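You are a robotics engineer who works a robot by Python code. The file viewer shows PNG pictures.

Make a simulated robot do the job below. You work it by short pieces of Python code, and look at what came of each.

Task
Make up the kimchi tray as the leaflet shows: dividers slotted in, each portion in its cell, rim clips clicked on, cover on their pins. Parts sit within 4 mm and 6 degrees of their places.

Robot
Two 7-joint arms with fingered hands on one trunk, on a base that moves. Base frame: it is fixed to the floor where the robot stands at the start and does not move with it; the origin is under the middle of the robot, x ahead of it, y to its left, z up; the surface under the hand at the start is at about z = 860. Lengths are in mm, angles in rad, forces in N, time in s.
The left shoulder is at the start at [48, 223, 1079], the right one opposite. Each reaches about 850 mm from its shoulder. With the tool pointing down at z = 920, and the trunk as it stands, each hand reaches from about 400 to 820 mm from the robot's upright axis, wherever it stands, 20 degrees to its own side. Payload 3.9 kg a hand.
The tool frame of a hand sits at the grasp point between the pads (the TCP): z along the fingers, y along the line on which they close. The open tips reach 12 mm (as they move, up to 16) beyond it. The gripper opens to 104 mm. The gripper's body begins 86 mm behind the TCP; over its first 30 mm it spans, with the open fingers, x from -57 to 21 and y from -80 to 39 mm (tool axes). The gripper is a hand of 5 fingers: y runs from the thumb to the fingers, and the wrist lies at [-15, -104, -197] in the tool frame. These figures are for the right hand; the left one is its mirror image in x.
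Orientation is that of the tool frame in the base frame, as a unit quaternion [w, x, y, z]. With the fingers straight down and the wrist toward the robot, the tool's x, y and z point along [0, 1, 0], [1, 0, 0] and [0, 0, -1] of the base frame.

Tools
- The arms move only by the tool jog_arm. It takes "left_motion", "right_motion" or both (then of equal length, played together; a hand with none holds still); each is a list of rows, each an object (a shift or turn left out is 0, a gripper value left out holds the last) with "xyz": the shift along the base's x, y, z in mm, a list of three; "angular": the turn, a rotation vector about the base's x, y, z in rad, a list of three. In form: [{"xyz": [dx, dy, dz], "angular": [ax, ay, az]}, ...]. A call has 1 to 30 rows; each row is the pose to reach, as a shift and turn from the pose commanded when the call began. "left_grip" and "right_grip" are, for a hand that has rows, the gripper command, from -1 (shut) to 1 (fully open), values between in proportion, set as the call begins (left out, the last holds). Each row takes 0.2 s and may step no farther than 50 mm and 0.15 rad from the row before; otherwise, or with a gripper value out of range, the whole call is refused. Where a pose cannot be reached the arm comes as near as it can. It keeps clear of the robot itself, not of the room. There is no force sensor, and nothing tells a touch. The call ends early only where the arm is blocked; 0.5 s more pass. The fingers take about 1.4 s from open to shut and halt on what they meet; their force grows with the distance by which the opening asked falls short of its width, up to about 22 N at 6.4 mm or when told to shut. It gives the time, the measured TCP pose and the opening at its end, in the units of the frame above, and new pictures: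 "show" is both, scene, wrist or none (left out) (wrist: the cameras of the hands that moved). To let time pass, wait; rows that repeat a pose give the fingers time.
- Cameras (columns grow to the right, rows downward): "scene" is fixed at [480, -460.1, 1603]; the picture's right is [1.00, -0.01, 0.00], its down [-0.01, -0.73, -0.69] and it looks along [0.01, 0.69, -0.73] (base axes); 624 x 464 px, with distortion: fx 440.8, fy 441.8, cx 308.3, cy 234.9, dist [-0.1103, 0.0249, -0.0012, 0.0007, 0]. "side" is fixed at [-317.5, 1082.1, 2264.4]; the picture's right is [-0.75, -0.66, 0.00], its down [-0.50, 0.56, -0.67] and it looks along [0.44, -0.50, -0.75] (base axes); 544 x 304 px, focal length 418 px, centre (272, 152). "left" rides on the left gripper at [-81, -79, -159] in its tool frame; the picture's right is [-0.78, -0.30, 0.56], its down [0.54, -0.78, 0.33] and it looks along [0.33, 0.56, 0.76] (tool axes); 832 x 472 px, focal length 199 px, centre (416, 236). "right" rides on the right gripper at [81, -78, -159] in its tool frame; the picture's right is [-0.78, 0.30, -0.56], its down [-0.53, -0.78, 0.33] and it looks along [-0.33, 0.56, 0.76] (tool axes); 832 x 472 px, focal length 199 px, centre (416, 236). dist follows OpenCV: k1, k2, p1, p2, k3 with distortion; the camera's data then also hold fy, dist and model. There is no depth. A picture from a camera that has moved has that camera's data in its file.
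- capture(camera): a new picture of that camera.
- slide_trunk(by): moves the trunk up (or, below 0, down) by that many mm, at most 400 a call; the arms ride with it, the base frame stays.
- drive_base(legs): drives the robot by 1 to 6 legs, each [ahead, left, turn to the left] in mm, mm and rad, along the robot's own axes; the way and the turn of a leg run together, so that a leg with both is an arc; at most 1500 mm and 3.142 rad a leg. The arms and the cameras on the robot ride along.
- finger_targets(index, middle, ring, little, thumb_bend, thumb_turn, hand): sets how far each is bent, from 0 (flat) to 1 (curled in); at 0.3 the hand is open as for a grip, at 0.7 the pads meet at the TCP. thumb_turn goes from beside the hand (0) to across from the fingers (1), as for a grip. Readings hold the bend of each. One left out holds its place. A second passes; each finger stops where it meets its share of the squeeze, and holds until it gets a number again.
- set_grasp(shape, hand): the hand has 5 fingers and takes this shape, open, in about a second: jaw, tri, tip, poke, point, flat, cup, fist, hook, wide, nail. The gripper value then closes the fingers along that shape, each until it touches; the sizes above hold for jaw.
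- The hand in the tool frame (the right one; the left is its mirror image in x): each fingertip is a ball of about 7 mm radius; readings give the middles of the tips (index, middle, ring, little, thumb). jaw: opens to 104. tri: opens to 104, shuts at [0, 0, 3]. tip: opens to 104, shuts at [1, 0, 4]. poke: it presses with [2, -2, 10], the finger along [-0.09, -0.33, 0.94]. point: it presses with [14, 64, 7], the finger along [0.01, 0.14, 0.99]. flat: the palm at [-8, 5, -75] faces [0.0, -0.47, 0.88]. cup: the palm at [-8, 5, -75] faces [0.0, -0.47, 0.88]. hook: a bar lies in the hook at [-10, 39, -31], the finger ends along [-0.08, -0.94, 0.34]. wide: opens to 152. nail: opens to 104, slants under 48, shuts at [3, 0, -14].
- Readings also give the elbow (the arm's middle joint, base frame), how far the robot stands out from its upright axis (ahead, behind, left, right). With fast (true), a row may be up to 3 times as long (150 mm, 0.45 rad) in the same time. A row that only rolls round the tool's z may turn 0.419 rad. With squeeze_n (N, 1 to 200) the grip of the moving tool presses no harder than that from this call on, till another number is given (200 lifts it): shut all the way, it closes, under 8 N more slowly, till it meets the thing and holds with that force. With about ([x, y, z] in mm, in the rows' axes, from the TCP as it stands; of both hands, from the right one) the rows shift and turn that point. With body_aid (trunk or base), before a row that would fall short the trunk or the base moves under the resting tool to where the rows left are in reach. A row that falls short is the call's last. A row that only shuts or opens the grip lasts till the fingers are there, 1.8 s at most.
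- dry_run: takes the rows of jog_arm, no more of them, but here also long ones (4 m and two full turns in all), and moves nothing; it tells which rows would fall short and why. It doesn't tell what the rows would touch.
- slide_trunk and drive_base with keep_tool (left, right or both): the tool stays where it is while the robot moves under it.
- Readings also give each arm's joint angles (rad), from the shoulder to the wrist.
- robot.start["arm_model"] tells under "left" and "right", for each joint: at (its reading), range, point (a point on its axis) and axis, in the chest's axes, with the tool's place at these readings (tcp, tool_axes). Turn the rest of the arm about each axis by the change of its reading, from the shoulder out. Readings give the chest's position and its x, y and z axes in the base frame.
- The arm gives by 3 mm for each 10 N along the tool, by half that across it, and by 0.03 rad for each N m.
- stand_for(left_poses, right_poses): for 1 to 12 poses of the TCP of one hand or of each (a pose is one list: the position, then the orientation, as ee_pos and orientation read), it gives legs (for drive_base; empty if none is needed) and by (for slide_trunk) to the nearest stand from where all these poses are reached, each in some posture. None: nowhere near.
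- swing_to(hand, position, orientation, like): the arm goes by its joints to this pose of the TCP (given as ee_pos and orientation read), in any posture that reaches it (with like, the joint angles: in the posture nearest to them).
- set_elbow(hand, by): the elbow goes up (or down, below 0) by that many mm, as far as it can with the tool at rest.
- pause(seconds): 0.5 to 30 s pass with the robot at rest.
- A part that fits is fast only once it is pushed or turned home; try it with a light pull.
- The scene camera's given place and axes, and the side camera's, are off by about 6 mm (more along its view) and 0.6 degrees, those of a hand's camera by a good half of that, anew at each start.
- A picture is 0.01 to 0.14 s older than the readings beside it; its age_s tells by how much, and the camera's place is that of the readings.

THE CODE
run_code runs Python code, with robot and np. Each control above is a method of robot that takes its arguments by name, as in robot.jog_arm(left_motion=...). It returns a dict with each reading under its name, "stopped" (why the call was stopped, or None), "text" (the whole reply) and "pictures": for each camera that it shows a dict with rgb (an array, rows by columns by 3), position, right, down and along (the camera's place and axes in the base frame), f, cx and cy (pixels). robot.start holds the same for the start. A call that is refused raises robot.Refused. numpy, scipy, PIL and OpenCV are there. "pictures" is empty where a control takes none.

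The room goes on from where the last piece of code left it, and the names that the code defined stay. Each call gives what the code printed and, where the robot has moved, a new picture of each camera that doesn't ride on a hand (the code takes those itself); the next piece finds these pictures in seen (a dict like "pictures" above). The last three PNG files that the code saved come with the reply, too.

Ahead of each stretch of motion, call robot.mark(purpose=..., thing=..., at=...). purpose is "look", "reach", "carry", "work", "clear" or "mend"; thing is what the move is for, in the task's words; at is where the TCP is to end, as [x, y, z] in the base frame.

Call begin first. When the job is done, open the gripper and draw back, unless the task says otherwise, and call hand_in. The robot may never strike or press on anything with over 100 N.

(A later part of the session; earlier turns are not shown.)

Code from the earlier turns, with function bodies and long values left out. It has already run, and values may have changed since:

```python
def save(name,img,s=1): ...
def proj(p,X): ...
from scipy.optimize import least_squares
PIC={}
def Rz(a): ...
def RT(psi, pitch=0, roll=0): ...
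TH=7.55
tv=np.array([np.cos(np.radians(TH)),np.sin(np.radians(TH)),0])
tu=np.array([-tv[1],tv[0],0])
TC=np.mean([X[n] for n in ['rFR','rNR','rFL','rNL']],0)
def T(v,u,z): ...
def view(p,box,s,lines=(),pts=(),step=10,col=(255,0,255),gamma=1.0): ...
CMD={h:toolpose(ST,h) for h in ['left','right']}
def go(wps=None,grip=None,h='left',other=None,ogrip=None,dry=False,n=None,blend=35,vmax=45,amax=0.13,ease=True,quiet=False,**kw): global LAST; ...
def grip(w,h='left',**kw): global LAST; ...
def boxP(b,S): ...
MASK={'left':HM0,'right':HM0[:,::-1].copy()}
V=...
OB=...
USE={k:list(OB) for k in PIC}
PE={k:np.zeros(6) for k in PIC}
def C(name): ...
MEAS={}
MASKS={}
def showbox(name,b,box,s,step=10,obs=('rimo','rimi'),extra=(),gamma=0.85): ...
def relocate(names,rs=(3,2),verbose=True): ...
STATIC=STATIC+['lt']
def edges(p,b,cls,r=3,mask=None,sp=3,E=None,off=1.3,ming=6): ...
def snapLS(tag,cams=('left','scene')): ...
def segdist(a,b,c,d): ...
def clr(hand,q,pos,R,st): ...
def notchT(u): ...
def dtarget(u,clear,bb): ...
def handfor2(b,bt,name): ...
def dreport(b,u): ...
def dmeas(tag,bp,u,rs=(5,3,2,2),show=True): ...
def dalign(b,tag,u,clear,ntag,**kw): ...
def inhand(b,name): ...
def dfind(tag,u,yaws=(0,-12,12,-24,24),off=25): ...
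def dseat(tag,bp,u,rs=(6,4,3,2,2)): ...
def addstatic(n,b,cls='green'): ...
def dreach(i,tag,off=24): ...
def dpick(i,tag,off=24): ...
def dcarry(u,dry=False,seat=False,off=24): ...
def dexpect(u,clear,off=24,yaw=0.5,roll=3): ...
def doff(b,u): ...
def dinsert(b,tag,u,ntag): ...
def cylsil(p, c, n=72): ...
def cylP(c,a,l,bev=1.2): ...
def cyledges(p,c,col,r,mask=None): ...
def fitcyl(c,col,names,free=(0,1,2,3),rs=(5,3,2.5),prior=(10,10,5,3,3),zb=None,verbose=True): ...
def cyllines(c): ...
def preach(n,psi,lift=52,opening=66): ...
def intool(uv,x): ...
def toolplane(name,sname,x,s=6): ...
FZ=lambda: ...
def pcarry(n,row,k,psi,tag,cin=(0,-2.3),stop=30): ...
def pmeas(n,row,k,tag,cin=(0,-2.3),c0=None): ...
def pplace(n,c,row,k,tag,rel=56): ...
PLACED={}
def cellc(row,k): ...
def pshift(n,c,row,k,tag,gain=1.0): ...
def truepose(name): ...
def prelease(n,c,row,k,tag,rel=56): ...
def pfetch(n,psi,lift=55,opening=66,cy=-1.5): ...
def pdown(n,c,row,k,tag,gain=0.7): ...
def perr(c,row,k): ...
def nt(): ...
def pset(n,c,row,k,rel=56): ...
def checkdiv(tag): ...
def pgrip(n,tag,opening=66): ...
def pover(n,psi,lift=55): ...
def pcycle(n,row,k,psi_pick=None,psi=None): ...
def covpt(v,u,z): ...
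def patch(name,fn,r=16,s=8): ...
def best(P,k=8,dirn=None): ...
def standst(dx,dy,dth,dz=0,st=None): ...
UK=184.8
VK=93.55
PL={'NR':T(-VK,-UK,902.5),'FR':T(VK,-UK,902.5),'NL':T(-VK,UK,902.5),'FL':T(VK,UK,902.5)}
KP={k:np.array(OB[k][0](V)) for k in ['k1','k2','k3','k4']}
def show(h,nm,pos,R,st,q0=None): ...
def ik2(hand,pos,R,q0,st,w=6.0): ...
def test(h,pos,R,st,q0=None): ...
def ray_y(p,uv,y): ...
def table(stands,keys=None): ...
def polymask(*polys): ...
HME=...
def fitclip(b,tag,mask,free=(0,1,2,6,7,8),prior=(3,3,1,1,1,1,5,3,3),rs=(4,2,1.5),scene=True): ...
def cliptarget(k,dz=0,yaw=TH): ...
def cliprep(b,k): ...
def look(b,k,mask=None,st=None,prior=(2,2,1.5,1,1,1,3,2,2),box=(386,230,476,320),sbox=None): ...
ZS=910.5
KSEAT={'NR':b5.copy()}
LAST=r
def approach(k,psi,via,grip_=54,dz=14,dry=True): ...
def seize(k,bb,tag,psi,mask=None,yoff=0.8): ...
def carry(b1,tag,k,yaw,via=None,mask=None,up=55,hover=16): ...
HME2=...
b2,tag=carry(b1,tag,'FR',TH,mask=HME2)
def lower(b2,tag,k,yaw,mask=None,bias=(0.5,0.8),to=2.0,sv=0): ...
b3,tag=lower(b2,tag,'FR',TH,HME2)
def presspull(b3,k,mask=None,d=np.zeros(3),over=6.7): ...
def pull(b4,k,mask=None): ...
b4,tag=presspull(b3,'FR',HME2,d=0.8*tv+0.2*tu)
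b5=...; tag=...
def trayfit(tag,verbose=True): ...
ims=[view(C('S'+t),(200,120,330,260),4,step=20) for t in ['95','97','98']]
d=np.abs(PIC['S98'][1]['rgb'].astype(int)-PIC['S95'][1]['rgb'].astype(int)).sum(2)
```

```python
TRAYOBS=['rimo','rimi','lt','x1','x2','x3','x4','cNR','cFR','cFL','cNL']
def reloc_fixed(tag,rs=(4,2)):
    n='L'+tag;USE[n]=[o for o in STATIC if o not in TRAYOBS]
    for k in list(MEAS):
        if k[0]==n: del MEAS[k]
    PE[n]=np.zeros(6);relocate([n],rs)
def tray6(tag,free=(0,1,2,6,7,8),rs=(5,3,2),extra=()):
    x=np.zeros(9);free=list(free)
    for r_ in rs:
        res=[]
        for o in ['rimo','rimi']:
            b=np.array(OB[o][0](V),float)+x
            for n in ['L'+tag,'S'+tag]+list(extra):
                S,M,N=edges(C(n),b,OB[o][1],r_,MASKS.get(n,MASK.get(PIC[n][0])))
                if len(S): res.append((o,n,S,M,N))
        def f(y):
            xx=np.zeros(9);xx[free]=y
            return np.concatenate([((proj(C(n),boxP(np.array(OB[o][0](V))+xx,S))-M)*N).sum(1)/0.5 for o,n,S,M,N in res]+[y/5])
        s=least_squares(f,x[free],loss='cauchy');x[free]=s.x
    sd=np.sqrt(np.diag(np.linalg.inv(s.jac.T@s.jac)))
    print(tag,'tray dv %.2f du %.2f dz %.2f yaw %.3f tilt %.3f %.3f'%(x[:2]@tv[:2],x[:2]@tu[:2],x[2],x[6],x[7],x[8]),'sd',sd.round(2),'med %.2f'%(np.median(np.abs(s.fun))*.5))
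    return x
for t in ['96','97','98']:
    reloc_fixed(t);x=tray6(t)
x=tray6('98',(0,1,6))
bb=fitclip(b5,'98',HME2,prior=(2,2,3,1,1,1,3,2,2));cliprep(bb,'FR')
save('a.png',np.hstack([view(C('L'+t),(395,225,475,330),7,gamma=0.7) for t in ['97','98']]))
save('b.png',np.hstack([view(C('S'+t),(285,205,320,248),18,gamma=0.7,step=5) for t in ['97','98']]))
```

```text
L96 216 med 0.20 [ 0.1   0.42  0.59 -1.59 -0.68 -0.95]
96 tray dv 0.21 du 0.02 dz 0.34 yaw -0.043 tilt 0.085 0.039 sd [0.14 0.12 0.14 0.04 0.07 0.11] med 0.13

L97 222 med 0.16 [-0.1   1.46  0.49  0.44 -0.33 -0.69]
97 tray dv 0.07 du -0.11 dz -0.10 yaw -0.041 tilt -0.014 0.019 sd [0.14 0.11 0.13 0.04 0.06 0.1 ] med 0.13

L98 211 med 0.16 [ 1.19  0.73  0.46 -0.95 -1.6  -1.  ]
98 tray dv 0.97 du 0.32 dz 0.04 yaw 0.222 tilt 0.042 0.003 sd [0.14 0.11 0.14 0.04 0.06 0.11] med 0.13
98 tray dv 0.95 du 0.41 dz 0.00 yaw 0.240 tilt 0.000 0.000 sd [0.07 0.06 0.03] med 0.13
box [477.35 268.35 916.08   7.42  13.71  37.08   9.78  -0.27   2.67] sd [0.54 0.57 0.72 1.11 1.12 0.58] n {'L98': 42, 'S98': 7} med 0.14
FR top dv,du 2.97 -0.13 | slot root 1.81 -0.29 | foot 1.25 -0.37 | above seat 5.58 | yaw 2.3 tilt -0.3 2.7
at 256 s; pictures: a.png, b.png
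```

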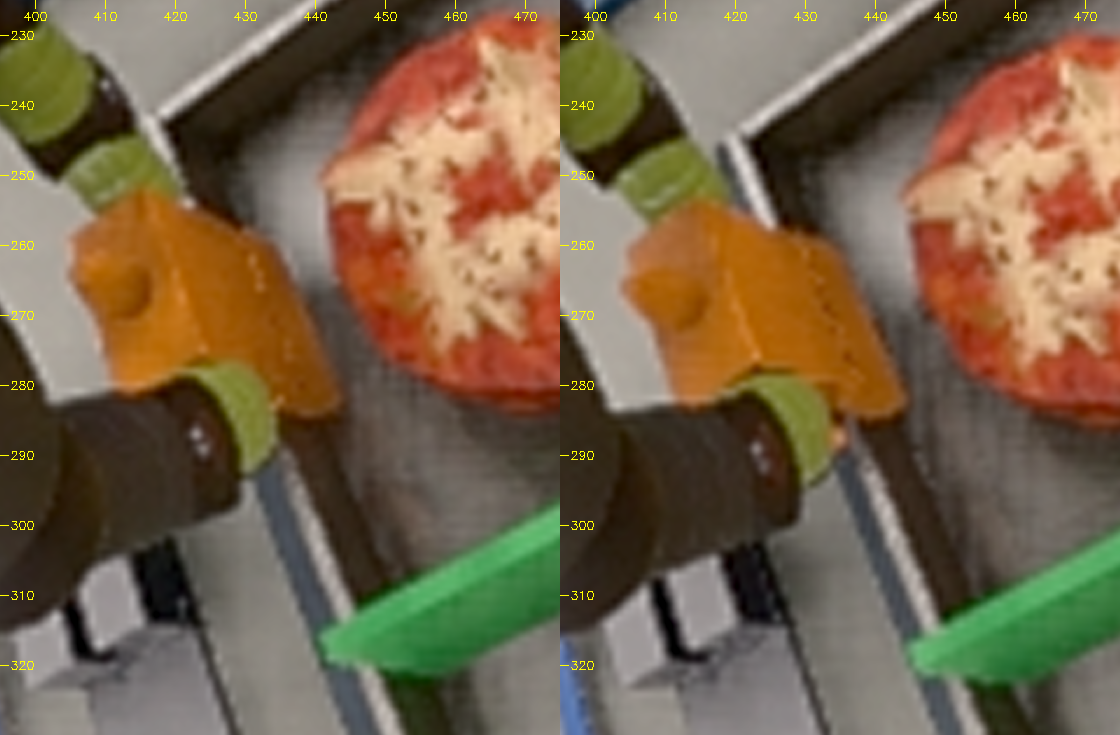

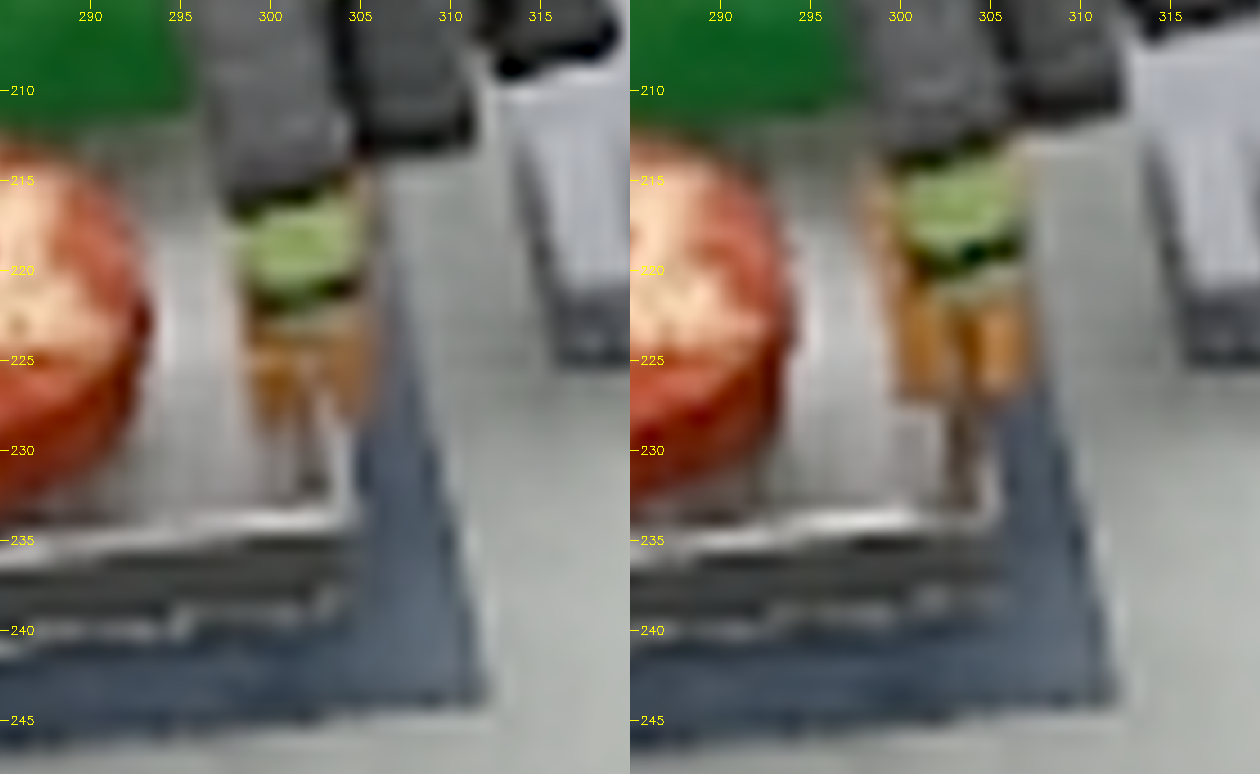

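```python
print(TC,type(PLACED),list(PLACED.items())[:2])
def shifttray(x):
    global TC,tv,tu,TH,PL
    c0=TC.copy();Rd=Rz(np.radians(x[6]));d=np.array([x[0],x[1],0])
    for o in TRAYOBS:
        if o in OB and o[:3]!='rim':
            b=np.array(OB[o][0](V),float);b[:3]=c0+d+Rd@(b[:3]-c0);b[6]+=x[6];OB[o]=(lambda V,b=b:list(b),OB[o][1])
    for k,b in KSEAT.items():
        b[:3]=c0+d+Rd@(b[:3]-c0);b[6]+=x[6]
    V['tx']+=x[0];V['ty']+=x[1];V['th']+=x[6]
    TC=c0+d;tv=Rd@tv;tu=Rd@tu;TH=TH+x[6]
    PL={'NR':T(-VK,-UK,902.5),'FR':T(VK,-UK,902.5),'NL':T(-VK,UK,902.5),'FL':T(VK,UK,902.5)}
shifttray(x);print(TC,TH,PL['FR']);cliprep(bb,'FR')
c0=CMD['left'];st0=LAST
robot.mark(purpose='mend',thing='rim clip',at=[float(v) for v in c0[0]+[0,0,14]])
go([(c0[0]+[0,0,14],c0[1])],vmax=6,grip=0,squeeze_n=200)
print(LAST['left_fingertips'])
b2,tag=look(bb,'FR',mask=HME2,st=st0)
reloc_fixed(tag);x=tray6(tag,(0,1,6))
```

```text
[357.59 439.15   0.  ] <class 'dict'> [('R4', (array([427.93, 267.88, 889.38,  26.  ,  20.3 ]), 1, -2)), ('R3', (array([414.56, 354.7 , 889.84,  26.  ,  20.3 ]), 1, -1))]
[358.48 439.68   0.  ] 7.714620222316622 [475.99 269.11 902.5 ]
FR top dv,du 1.25 -0.94 | slot root 0.09 -1.10 | foot -0.47 -1.18 | above seat 5.58 | yaw 2.1 tilt -0.3 2.7
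left t 257.2 stop None pos [477.6 267.7 924.5] yaw -83.93 err [ 2.35 -0.61  0.77] [-1.8  1.9  6.2] w 21.4 q [ 0.03  1.7  -0.59  1.94  2.27 -0.63 -1.32] chest [28.1, 30.2, 1251.2]
[[-0.3, 17.9, 4.3], [8.8, -1.4, -58.3], [24.8, -3.8, -64.8], [37.0, -5.1, -70.2], [-1.2, -18.1, 3.3]]
99

L99 949 med 0.25 [-0.33  1.06  0.21 -0.04  0.65 -1.21]
box [476.69 267.68 931.02   7.42  13.71  37.08  10.21   0.29   0.86] sd [0.55 0.58 0.74 1.05 1.08 0.6 ] n {'L99': 41, 'S99': 7} med 0.13
in hand: top centre [ 0.5  0.5 -6.2] yaw 94.2 up [ 0.04  0.02 -1.  ] tips [[-0.3, 17.9, 4.3], [8.8, -1.4, -58.3], [-1.2, -18.1, 3.3]]
FR top dv,du 0.50 -1.51 | slot root 0.12 -1.40 | foot -0.07 -1.34 | above seat 20.52 | yaw 2.5 tilt 0.3 0.9

L99 226 med 0.17 [-0.49  1.2   0.3  -0.43  0.12 -0.64]
99 tray dv 0.09 du -0.16 dz 0.00 yaw -0.037 tilt 0.000 0.000 sd [0.07 0.06 0.03] med 0.13
at 257 s; pictures: scene, side, a.png, b.png
```

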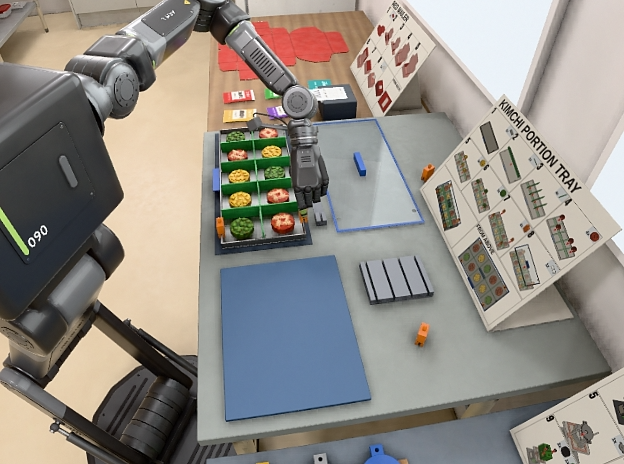

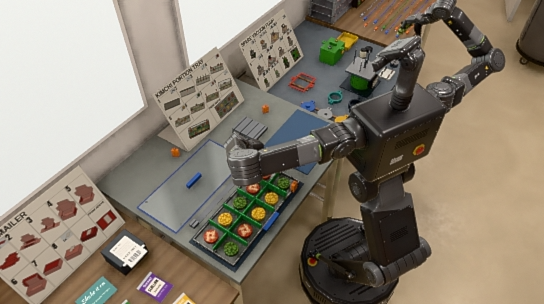

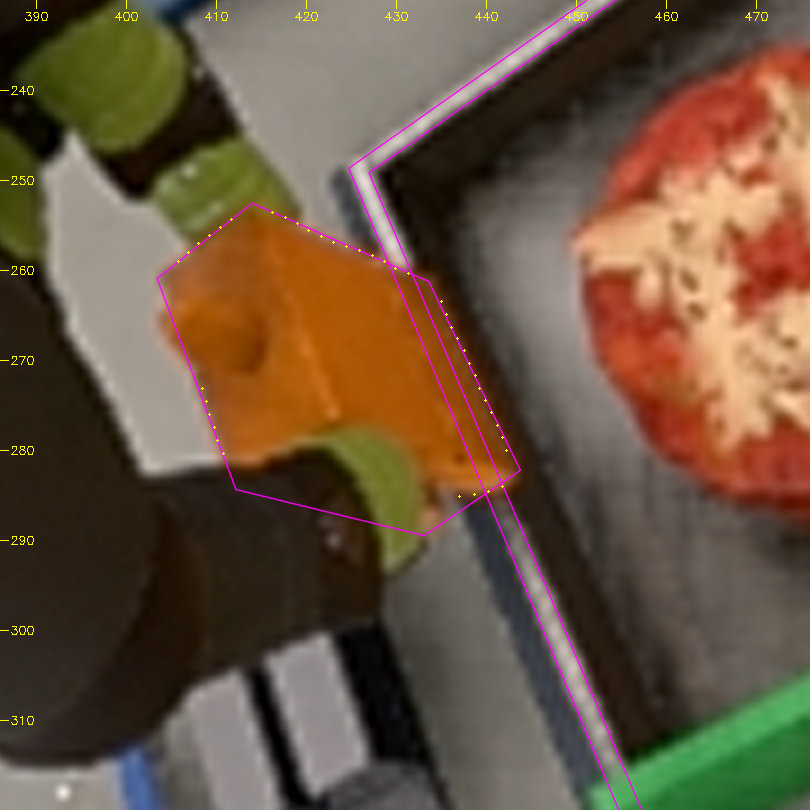

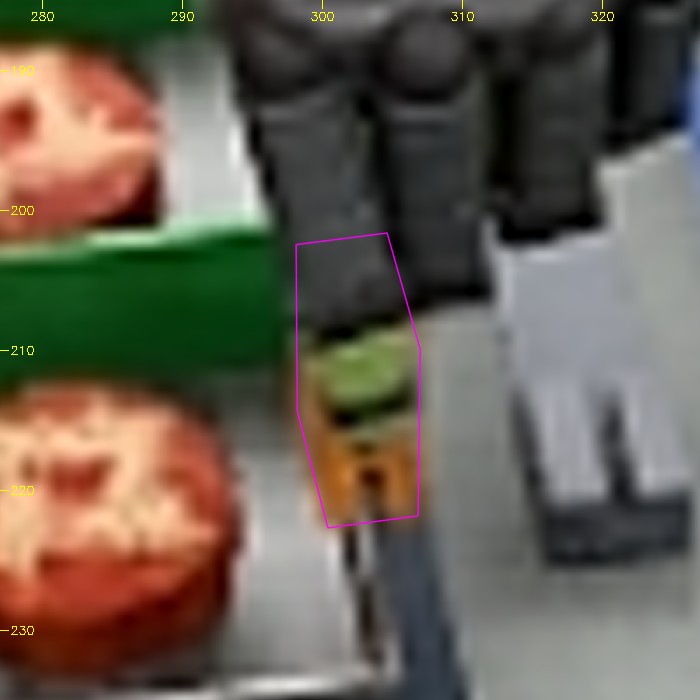

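```python
print(truepose('L99')[0]-CMD['left'][0],[truepose('L%d'%t)[0].round(1) for t in range(95,100)])
bq=b2.copy();bq[7]-=0.2;bq[8]-=0.5
bt=cliptarget('FR',14,TH);bt[:3]+=0.7*tv
cp=handfor2(bq,bt,'L'+tag);st0=LAST
robot.mark(purpose='mend',thing='rim clip',at=[float(x) for x in cp[0]-[0,0,14]])
go([cp,(cp[0]-[0,0,10.5],cp[1])],vmax=6,amax=0.04,blend=1)
b3,tag=look(b2,'FR',mask=HME2,st=st0)
print(truepose('L'+tag)[0]-CMD['left'][0])
```

```text
[ 0.96 -0.12  1.2 ] [array([474.1, 269. , 921. ]), array([474.7, 268.5, 906.4]), array([475.3, 268.5, 903.8]), array([477. , 268.4, 910. ]), array([476.2, 268.2, 924.9])]
left t 258.4 stop None pos [476.5 270.2 908.4] yaw -86.35 err [1.2  0.36 1.69] [-0.4  4.1  7.7] w 21.4 q [ 0.02  1.64 -0.58  1.9   2.23 -0.66 -1.37] chest [27.9, 30.1, 1251.2]
100

L100 907 med 0.28 [ 0.77 -0.02 -0.12 -0.23  0.11 -1.76]
box [475.7  269.55 914.5    7.42  13.71  37.08   8.03  -1.09   1.18] sd [0.46 0.58 0.62 1.09 1.48 0.57] n {'L100': 41, 'S100': 7} med 0.14
in hand: top centre [ 0.2 -0.1 -7.2] yaw 94.5 up [ 0.05 -0.   -1.  ] tips [[-0.3, 17.9, 4.3], [8.8, -1.4, -58.3], [-1.2, -18.1, 3.3]]
FR top dv,du -0.23 0.48 | slot root -0.75 -0.00 | foot -0.99 -0.23 | above seat 4.00 | yaw 0.3 tilt -1.1 1.2
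[ 0.43 -0.55  0.62]
at 258 s; pictures: scene, side, a.png, b.png
```

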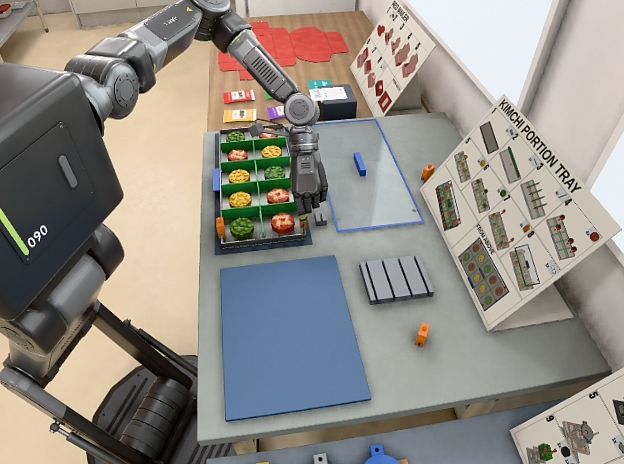

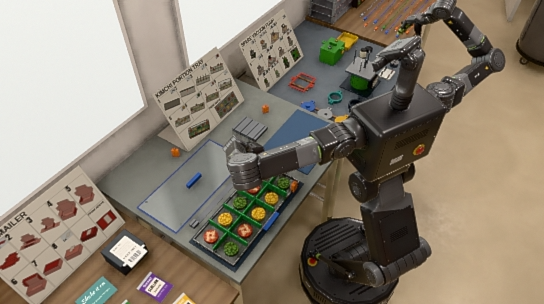

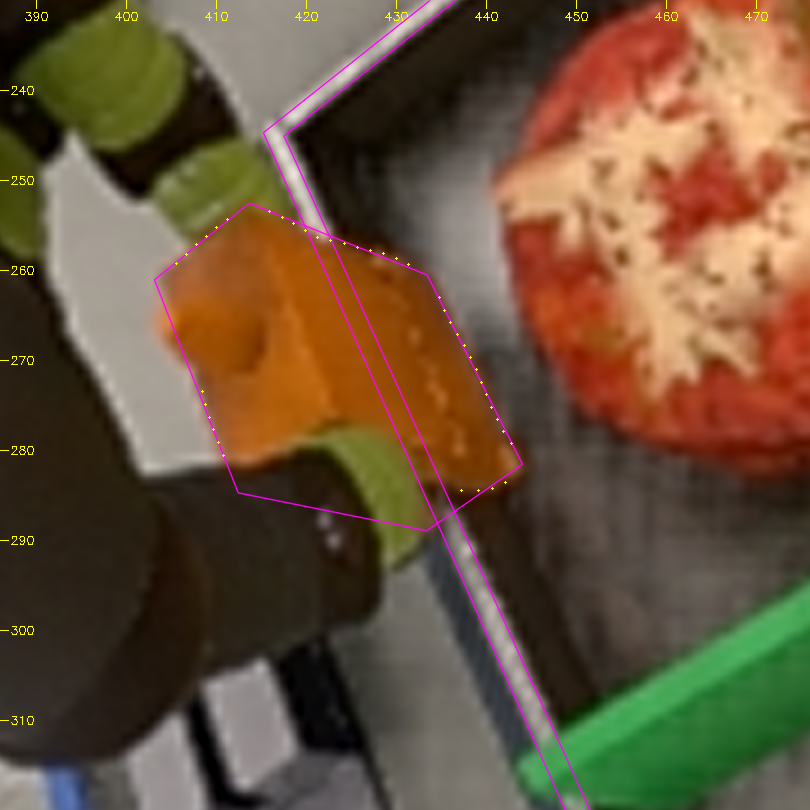

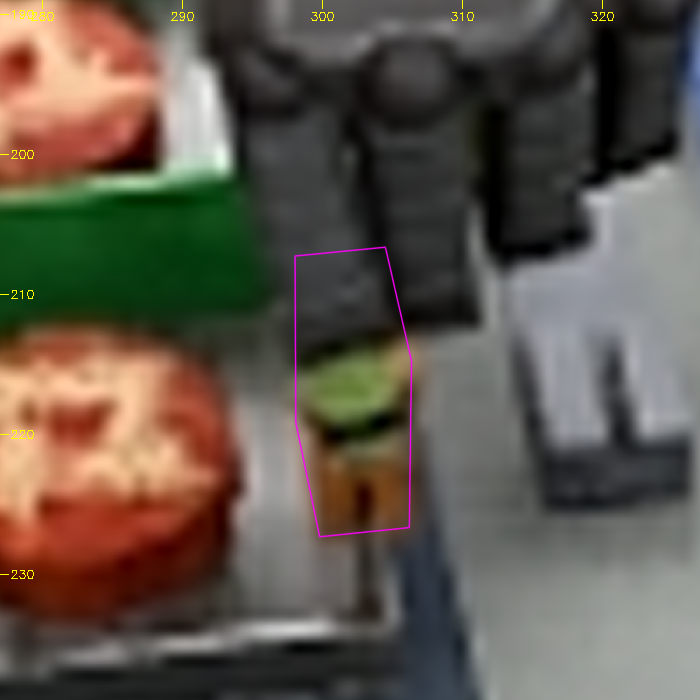

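```python
b3[2]-=0.5
b4,tag=presspull(b3,'FR',HME2,d=0.2*tv,over=9.5)
print(LAST['left_fingertips'])
```

```text
left t 260.1 stop None pos [477.5 269.5 902.8] yaw -86.12 err [ 2.   -0.37  9.09] [-0.3 -1.8 11.7] w 23.5 q [ 0.02  1.61 -0.57  1.89  2.19 -0.67 -1.35] chest [25.0, 30.6, 1251.8]
101

L101 942 med 0.31 [ 0.18  0.32  0.8   0.03  0.36 -1.67]
box [475.08 269.24 911.28   7.42  13.71  37.08   7.21  -0.84  -0.59] sd [0.69 0.74 1.02 0.97 1.14 0.58] n {'L101': 40, 'S101': 7} med 0.12
in hand: top centre [-2.3 -0.8 -8.5] yaw 93.5 up [ 0.02  0.01 -1.  ] tips [[-2.7, 17.2, 4.3], [8.8, -1.4, -58.3], [-2.8, -18.9, 3.4]]
FR top dv,du -0.89 0.25 | slot root -0.64 -0.12 | foot -0.51 -0.30 | above seat 0.78 | yaw -0.5 tilt -0.8 -0.6
true z - cmd 9.144369544252754
[[-2.7, 17.2, 4.3], [8.8, -1.4, -58.3], [25.9, -3.4, -66.2], [36.4, -4.9, -71.4], [-2.8, -18.9, 3.4]]
at 260 s; pictures: scene, side, a.png, b.png
```

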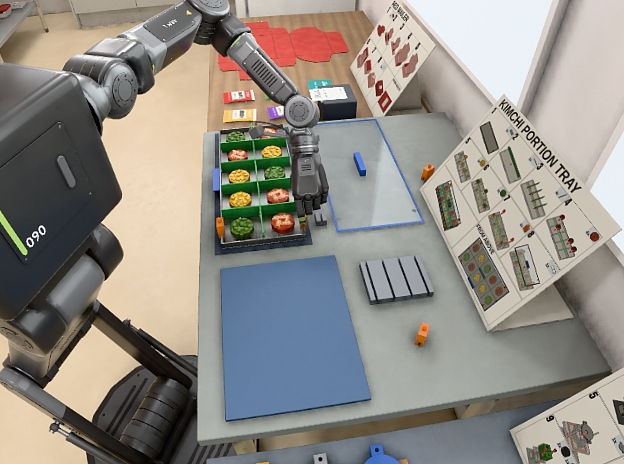

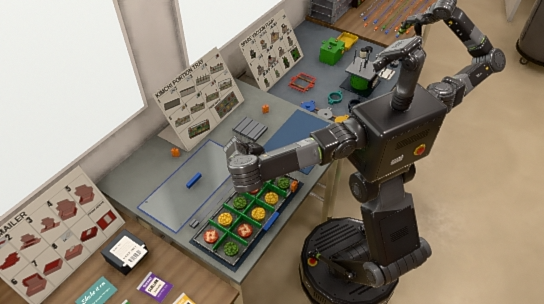

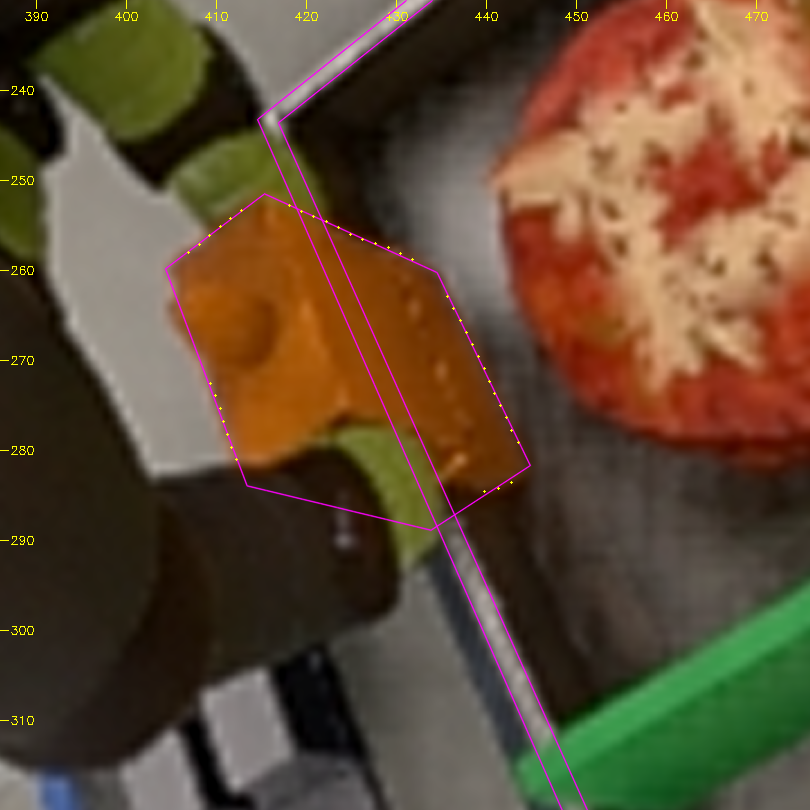

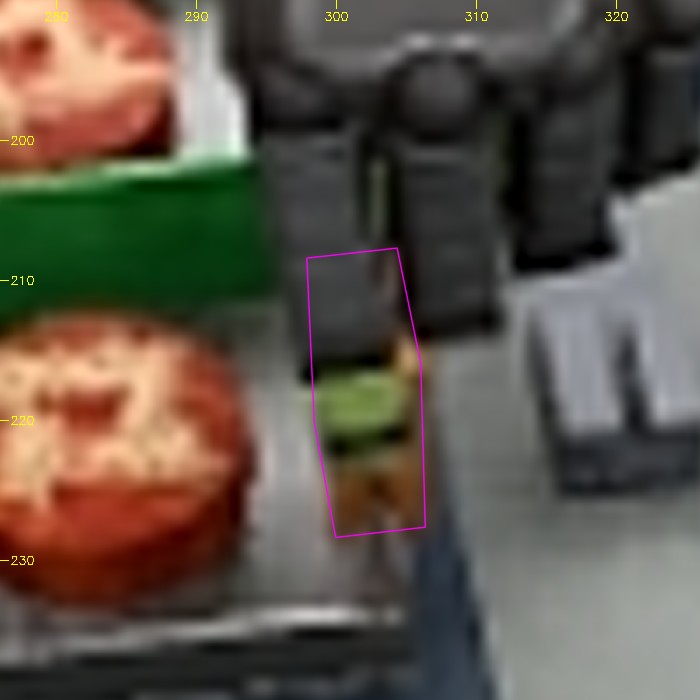

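```python
def pull(b4,k,mask=None,over=9.0,up=4.5):
    c0=CMD['left']
    robot.mark(purpose='work',thing='rim clip',at=[float(x) for x in c0[0]+[0,0,over+up]])
    go([(c0[0]+[0,0,over],c0[1])],vmax=10)
    go([(c0[0]+[0,0,over+up],c0[1])],vmax=2.5,grip=0,squeeze_n=3)
    tag=nt();snapLS(tag);print(tag);reloc_fixed(tag);x=tray6(tag)
    b5=fitclip(b4,tag,HME if mask is None else mask,prior=(2,2,3,1,1,1,3,2,2));inhand(b5,'L'+tag);cliprep(b5,k)
    print('true z - cmd',truepose('L'+tag)[0][2]-CMD['left'][0][2])
    save('a.png',showbox('L'+tag,b5,(386,230,476,320),9))
    uv=proj(C('S'+tag),b5[:3]-[0,0,12]).astype(int)
    save('b.png',view(C('S'+tag),(uv[0]-25,uv[1]-25,uv[0]+25,uv[1]+25),14))
    return b5,tag,x
b5,tag,x=pull(b4,'FR',HME2)
```

```text
left t 260.8 stop None pos [477.1 268.9 905.2] yaw -86.46 err [ 1.6  -0.97  2.49] [-0.3  0.1  5.7] w 23.3 q [ 0.02  1.63 -0.58  1.9   2.21 -0.67 -1.36] chest [27.6, 30.1, 1251.0]
left t 261.6 stop None pos [475.  268.8 906.6] yaw -86.69 err [-0.5  -1.07 -0.61] [-0.3  2.1  1.7] w 21.6 q [ 0.02  1.63 -0.58  1.9   2.22 -0.67 -1.36] chest [28.1, 30.4, 1251.1]
102

L102 215 med 0.13 [-0.91  0.7   0.65 -0.42  0.52 -0.47]
102 tray dv 0.27 du -0.14 dz 0.02 yaw -0.058 tilt 0.019 0.023 sd [0.14 0.12 0.14 0.04 0.07 0.11] med 0.13
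box [474.9  269.84 912.08   7.42  13.71  37.08   7.69  -1.    -0.4 ] sd [0.53 0.59 0.75 1.06 1.1  0.59] n {'L102': 39, 'S102': 7} med 0.15
in hand: top centre [-0.9 -0.3 -6.4] yaw 94.4 up [ 0.02  0.   -1.  ] tips [[-0.1, 19.4, 4.0], [8.9, -2.0, -59.4], [-2.0, -19.8, 2.6]]
FR top dv,du -0.98 0.87 | slot root -0.80 0.44 | foot -0.72 0.22 | above seat 1.58 | yaw -0.0 tilt -1.0 -0.4
true z - cmd -1.455242894815342
at 262 s; pictures: scene, side, a.png, b.png
```

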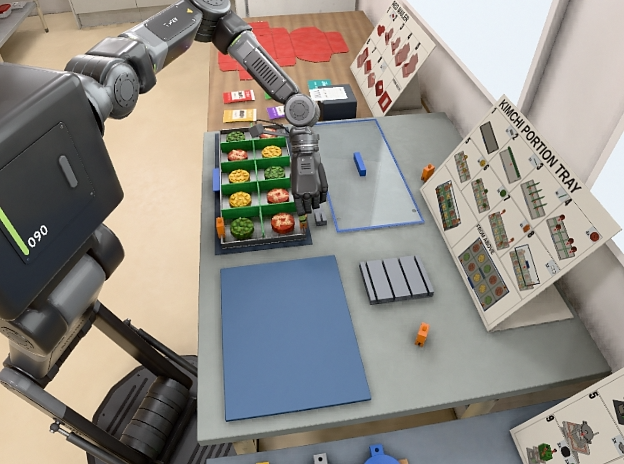

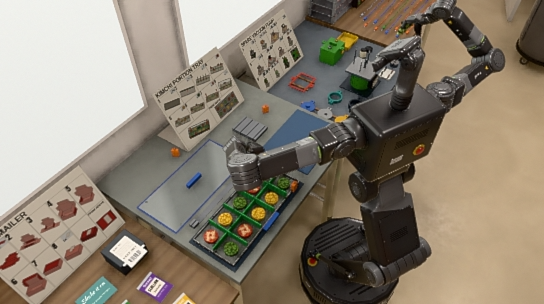

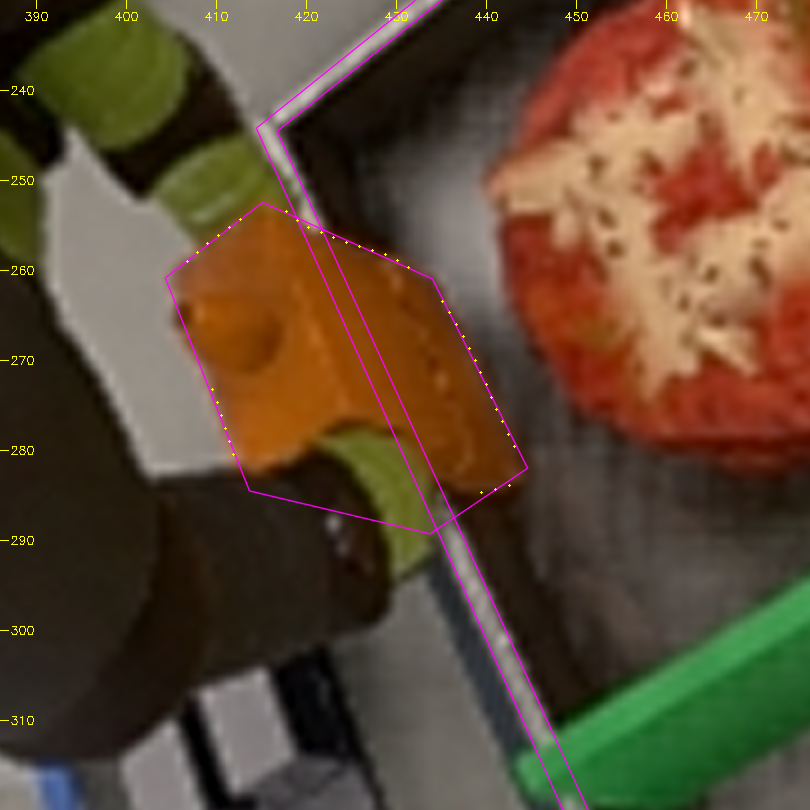

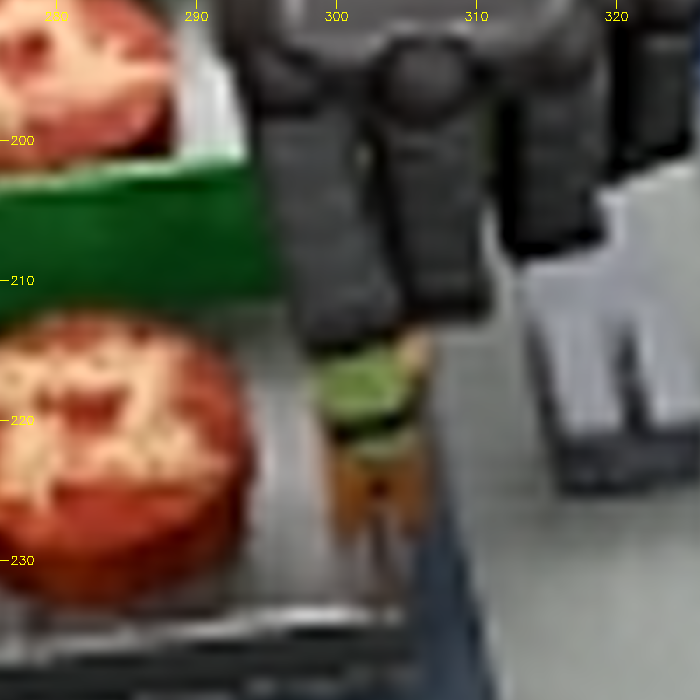

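```python
c0=CMD['left']
robot.mark(purpose='work',thing='rim clip',at=[float(x) for x in c0[0]+[0,0,3]])
go([(c0[0]+[0,0,3],c0[1])],vmax=3)
def chk(b4,k,mask):
    tag=nt();snapLS(tag);print(tag);reloc_fixed(tag);x=tray6(tag)
    b5=fitclip(b4,tag,mask,prior=(2,2,3,1,1,1,3,2,2));inhand(b5,'L'+tag);cliprep(b5,k)
    print('true z - cmd',truepose('L'+tag)[0][2]-CMD['left'][0][2])
    save('a.png',showbox('L'+tag,b5,(386,230,476,320),9))
    uv=proj(C('S'+tag),b5[:3]-[0,0,12]).astype(int)
    save('b.png',view(C('S'+tag),(uv[0]-25,uv[1]-25,uv[0]+25,uv[1]+25),14))
    return b5,tag,x
b5,tag,x=chk(b5,'FR',HME2)
```

```text
left t 262.5 stop None pos [476.  268.3 909.6] yaw -86.69 err [ 0.5  -1.57 -0.61] [1.7 2.1 1.7] w 22.1 q [ 0.03  1.64 -0.58  1.91  2.22 -0.67 -1.36] chest [27.9, 31.7, 1250.5]
103

L103 217 med 0.13 [ 0.09  0.27  0.25 -1.08  0.1  -1.09]
103 tray dv 0.11 du -0.06 dz 0.01 yaw -0.027 tilt 0.030 -0.004 sd [0.14 0.12 0.15 0.04 0.07 0.11] med 0.12
box [474.75 270.2  912.33   7.42  13.71  37.08   7.87  -1.29  -0.49] sd [0.53 0.59 0.75 1.09 1.31 0.56] n {'L103': 39, 'S103': 7} med 0.11
in hand: top centre [-1.7 -0.7 -3.1] yaw 94.6 up [ 0.02 -0.   -1.  ] tips [[-0.8, 19.9, 4.5], [8.8, -4.5, -54.9], [-1.0, -20.6, 2.7]]
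FR top dv,du -1.08 1.25 | slot root -0.87 0.68 | foot -0.76 0.41 | above seat 1.83 | yaw 0.2 tilt -1.3 -0.5
true z - cmd -0.9583514877585912
at 262 s; pictures: scene, side, a.png, b.png
```

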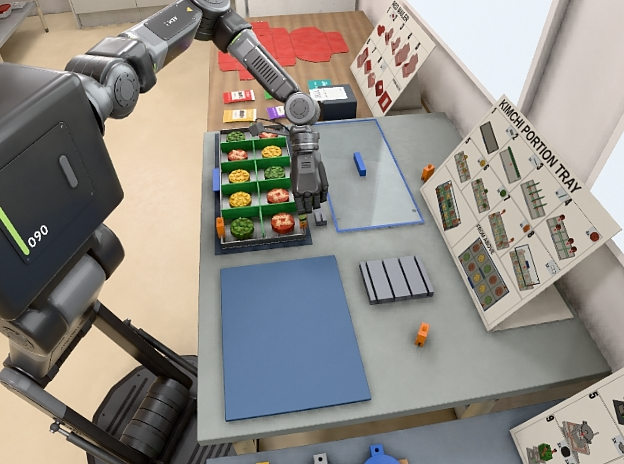

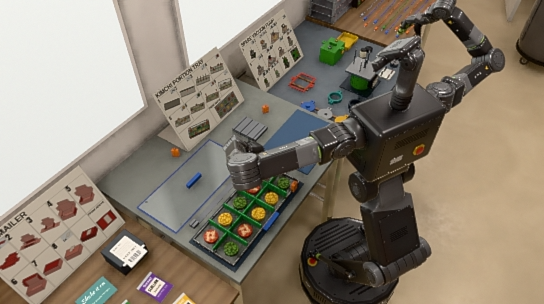

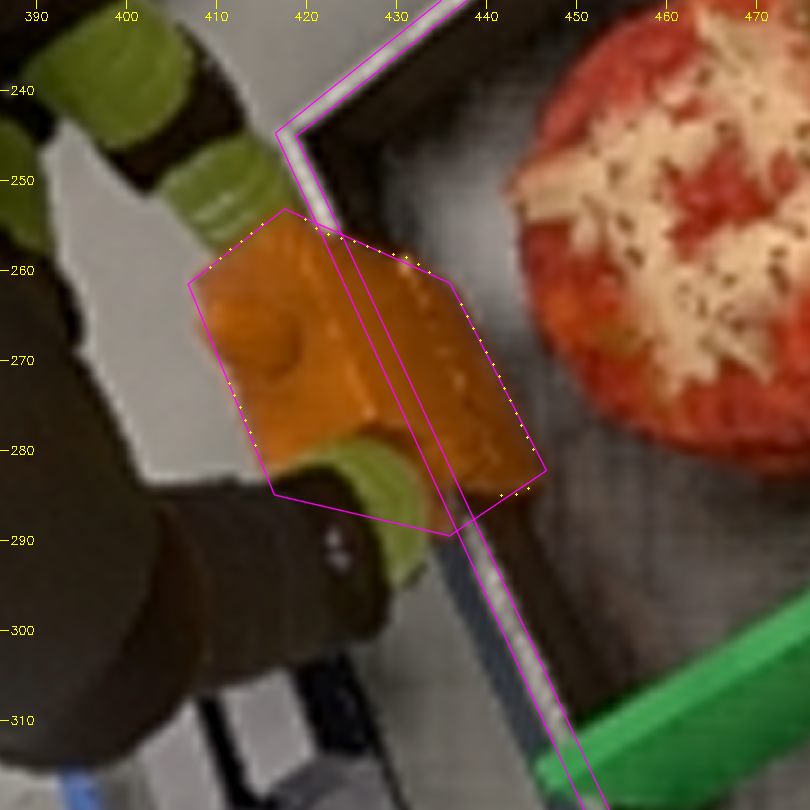

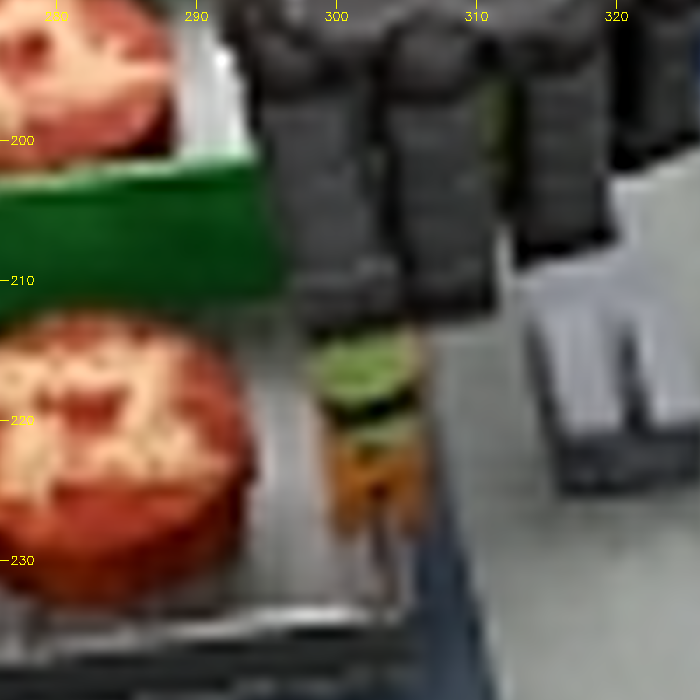

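```python
ray=C('L'+tag)['position']-b5[:3];bs=b5.copy();bs[:3]-=ray*(b5[2]-910.8)/ray[2];bs[7:9]=0;cliprep(bs,'FR')
KSEAT['FR']=bs;addstatic('cFR',bs,'orange')
c0=CMD['left']
robot.mark(purpose='clear',thing='rim clip',at=[float(x) for x in c0[0]+[0,0,45]])
grip(42,squeeze_n=200)
b=KP['k2'];psi=b[6]
bb,tag=approach('k2',psi,[(c0[0]+[0,0,45],c0[1]),(np.array([b[0]-8,b[1]+10,950]),RT(psi))],grip_=None)
```

```text
FR top dv,du -0.30 0.34 | slot root -0.30 0.34 | foot -0.30 0.34 | above seat 0.30 | yaw 0.2 tilt 0.0 0.0
left t 264.2 stop None pos [476.7 270.8 910.9] yaw -86.69 err [1.2  0.93 0.69] [1.7 2.1 1.7] w 39.7 q [ 0.03  1.65 -0.58  1.91  2.22 -0.67 -1.36] chest [27.7, 31.4, 1250.5]
tips [[0.0, 27.8, 4.7], [8.8, -4.5, -47.4], [25.0, -6.4, -55.4], [36.7, -6.5, -63.2], [-0.3, -28.7, 2.9]]
12 rows: every row is in reach
left fingertips at the last pose, as now bent (base frame): [[722.0, -44.0, 903.0], [697.0, -22.0, 956.0], [701.0, -7.0, 963.0], [706.0, 4.0, 971.0], [670.0, -20.0, 905.0]]
left t 267.1 stop None pos [698.2 -32.8 906.9] yaw -24.50 err [ 2.62 -0.4  -1.1 ] [-2.8  0.6  2. ] w 39.7 q [ 0.84  0.38 -0.72  1.28  0.48 -1.19  0.47] chest [28.1, 28.8, 1253.9]
104

L104 160 med 0.07 [-0.38  0.8  -0.23  0.16  0.3   0.34]
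box [695.38 -32.82 900.27   7.42  13.71  37.08 -25.69   0.     0.  ] sd [0.13 0.15 0.8 ] n {'L104': 56, 'S104': 26} med 0.12
in hand: top centre [-1.6 -1.9  7.4] yaw -1.1 up [-0.  0. -1.] tips [[0.1, 28.8, 3.7], [8.8, -4.5, -47.4], [-0.3, -28.7, 2.9]]
[697.82 -32.11 907.64] -24.544306816362674
at 267 s; pictures: scene, side, a.png, b.png
```

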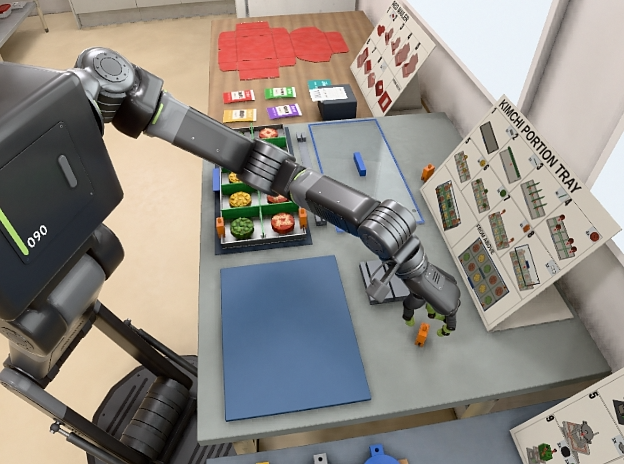

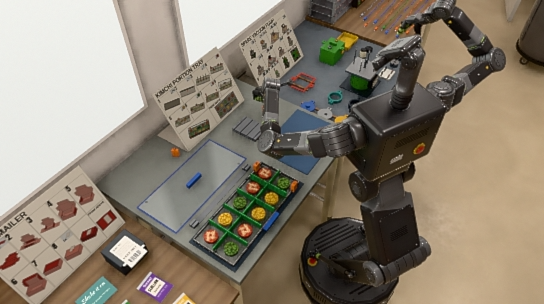

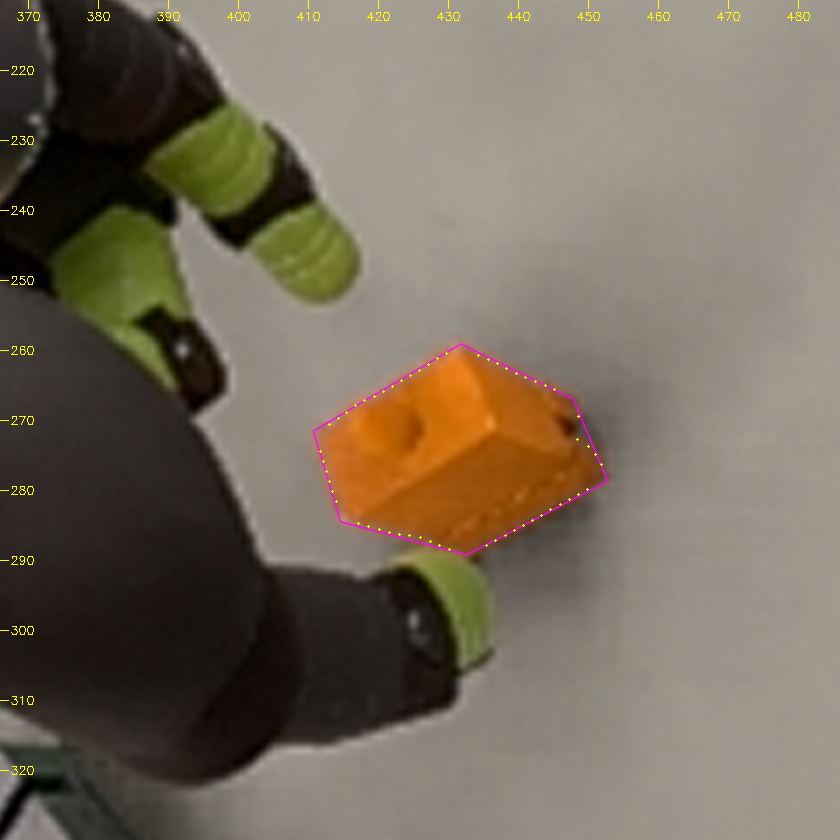

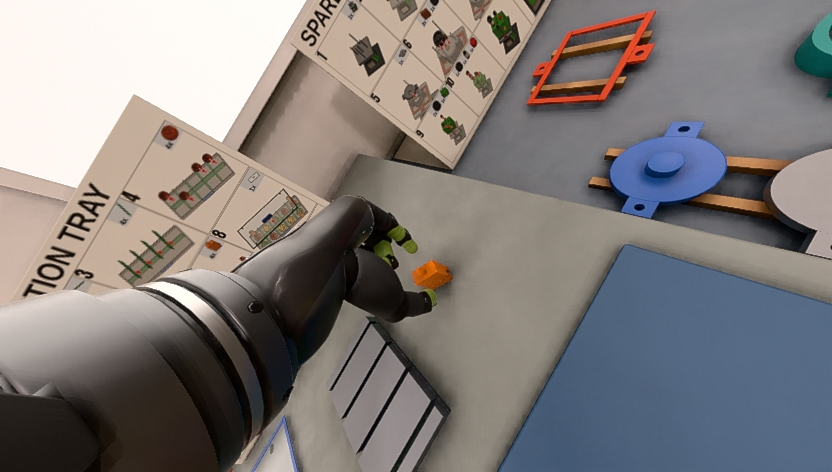

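```python
HMT=polymask([(390,276),(410,275),(416,272),(425,271),(432,277),(435,290),(425,305),(390,305)],[(399,262),(409,260),(413,266),(402,272)])
b1,tag=seize('k2',bb,tag,-25.3,mask=HMT,yoff=0.3)
```

```text
left t 268.6 stop None pos [696.2 -32.7 895. ] yaw -24.91 err [2.71 0.37 0.64] [-2.2  1.7  8. ] w 39.7 q [ 0.82  0.38 -0.72  1.27  0.48 -1.16  0.46] chest [28.1, 28.5, 1253.9]

L105 159 med 0.10 [-0.45  1.21 -0.39  0.41  0.25 -0.3 ]
in hand: top centre [-1.   0.5 -4.9] yaw -0.8 up [-0. -0. -1.] tips [[0.1, 28.8, 3.7], [8.8, -4.5, -47.4], [-0.3, -28.7, 2.9]]
left t 270.5 stop None pos [695.7 -33.  895. ] yaw -24.91 err [2.21 0.07 0.64] [-3.3  3.3  8. ] w 6.3 q [ 0.82  0.38 -0.72  1.28  0.48 -1.16  0.46] chest [28.1, 28.4, 1253.9]
tips [[-1.2, 9.1, 4.4], [8.2, -3.8, -52.9], [24.2, -7.1, -61.7], [35.9, -6.9, -67.3], [-0.4, -13.7, 2.8]]
106

L106 138 med 0.08 [-0.43  1.11 -0.62  0.47  0.26 -0.38]
box [692.98 -31.53 900.5    7.42  13.71  37.08 -26.8   -0.12  -0.2 ] sd [0.38 0.33 0.45 1.32 0.98 0.48] n {'L106': 34, 'S106': 27} med 0.13
in hand: top centre [-0.3 -1.9 -5.4] yaw -1.8 up [ 0.   -0.01 -1.  ] tips [[-1.2, 9.1, 4.4], [8.2, -3.8, -52.9], [-0.4, -13.7, 2.8]]
at 271 s; pictures: scene, side, a.png
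```

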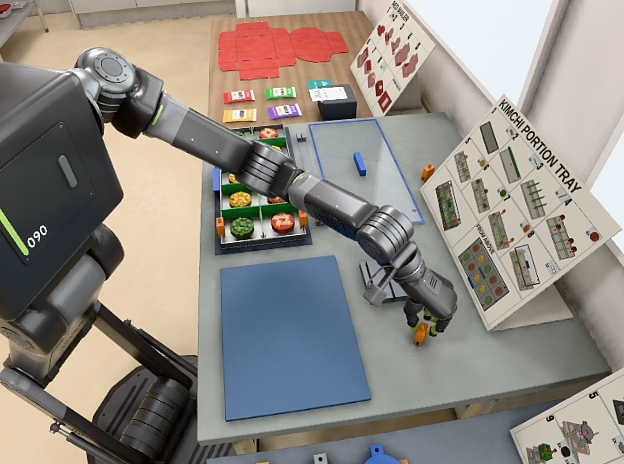

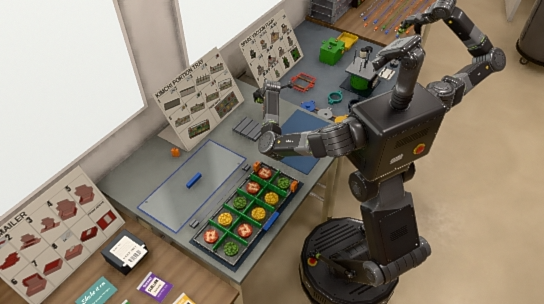

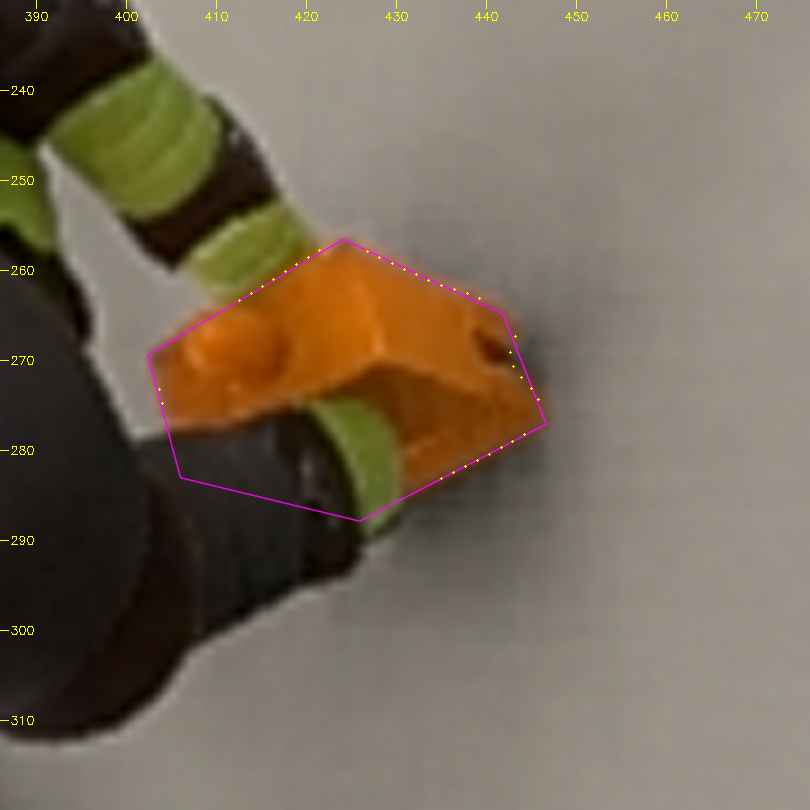

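```python
b2,tag=carry(b1,tag,'FL',TH,mask=HMT,up=62)
save('c.png',PIC['L'+tag][1]['rgb'])
```

```text
19 rows: every row is in reach
left fingertips at the last pose, as now bent (base frame): [[438.0, 636.0, 917.0], [424.0, 644.0, 975.0], [418.0, 658.0, 982.0], [416.0, 670.0, 988.0], [415.0, 633.0, 918.0]]
left t 275.9 stop None pos [428.5 634.4 922.2] yaw 9.17 err [ 0.75 -1.28  1.33] [-2.2  3.1  0.3] w 6.2 q [-0.84  0.7   1.19  1.61  1.2  -1.09 -0.28] chest [25.7, 30.8, 1254.2]
107

L107 913 med 0.46 [ 0.5  -0.5   1.21  0.67  1.2  -1.39]
box [426.72 634.04 927.82   7.42  13.71  37.08   5.69  -0.97  -0.07] sd [0.42 0.58 0.8  1.51 1.09 0.57] n {'L107': 32, 'S107': 10} med 0.13
in hand: top centre [-0.2 -1.8 -5.5] yaw -3.3 up [ 0.02 -0.01 -1.  ] tips [[-1.2, 9.1, 4.4], [8.2, -1.7, -59.0], [-1.0, -14.0, 2.5]]
FL top dv,du 0.16 -1.36 | slot root 0.18 -1.78 | foot 0.19 -1.99 | above seat 17.32 | yaw -2.0 tilt -1.0 -0.1
at 276 s; pictures: scene, side, a.png, b.png, c.png
```

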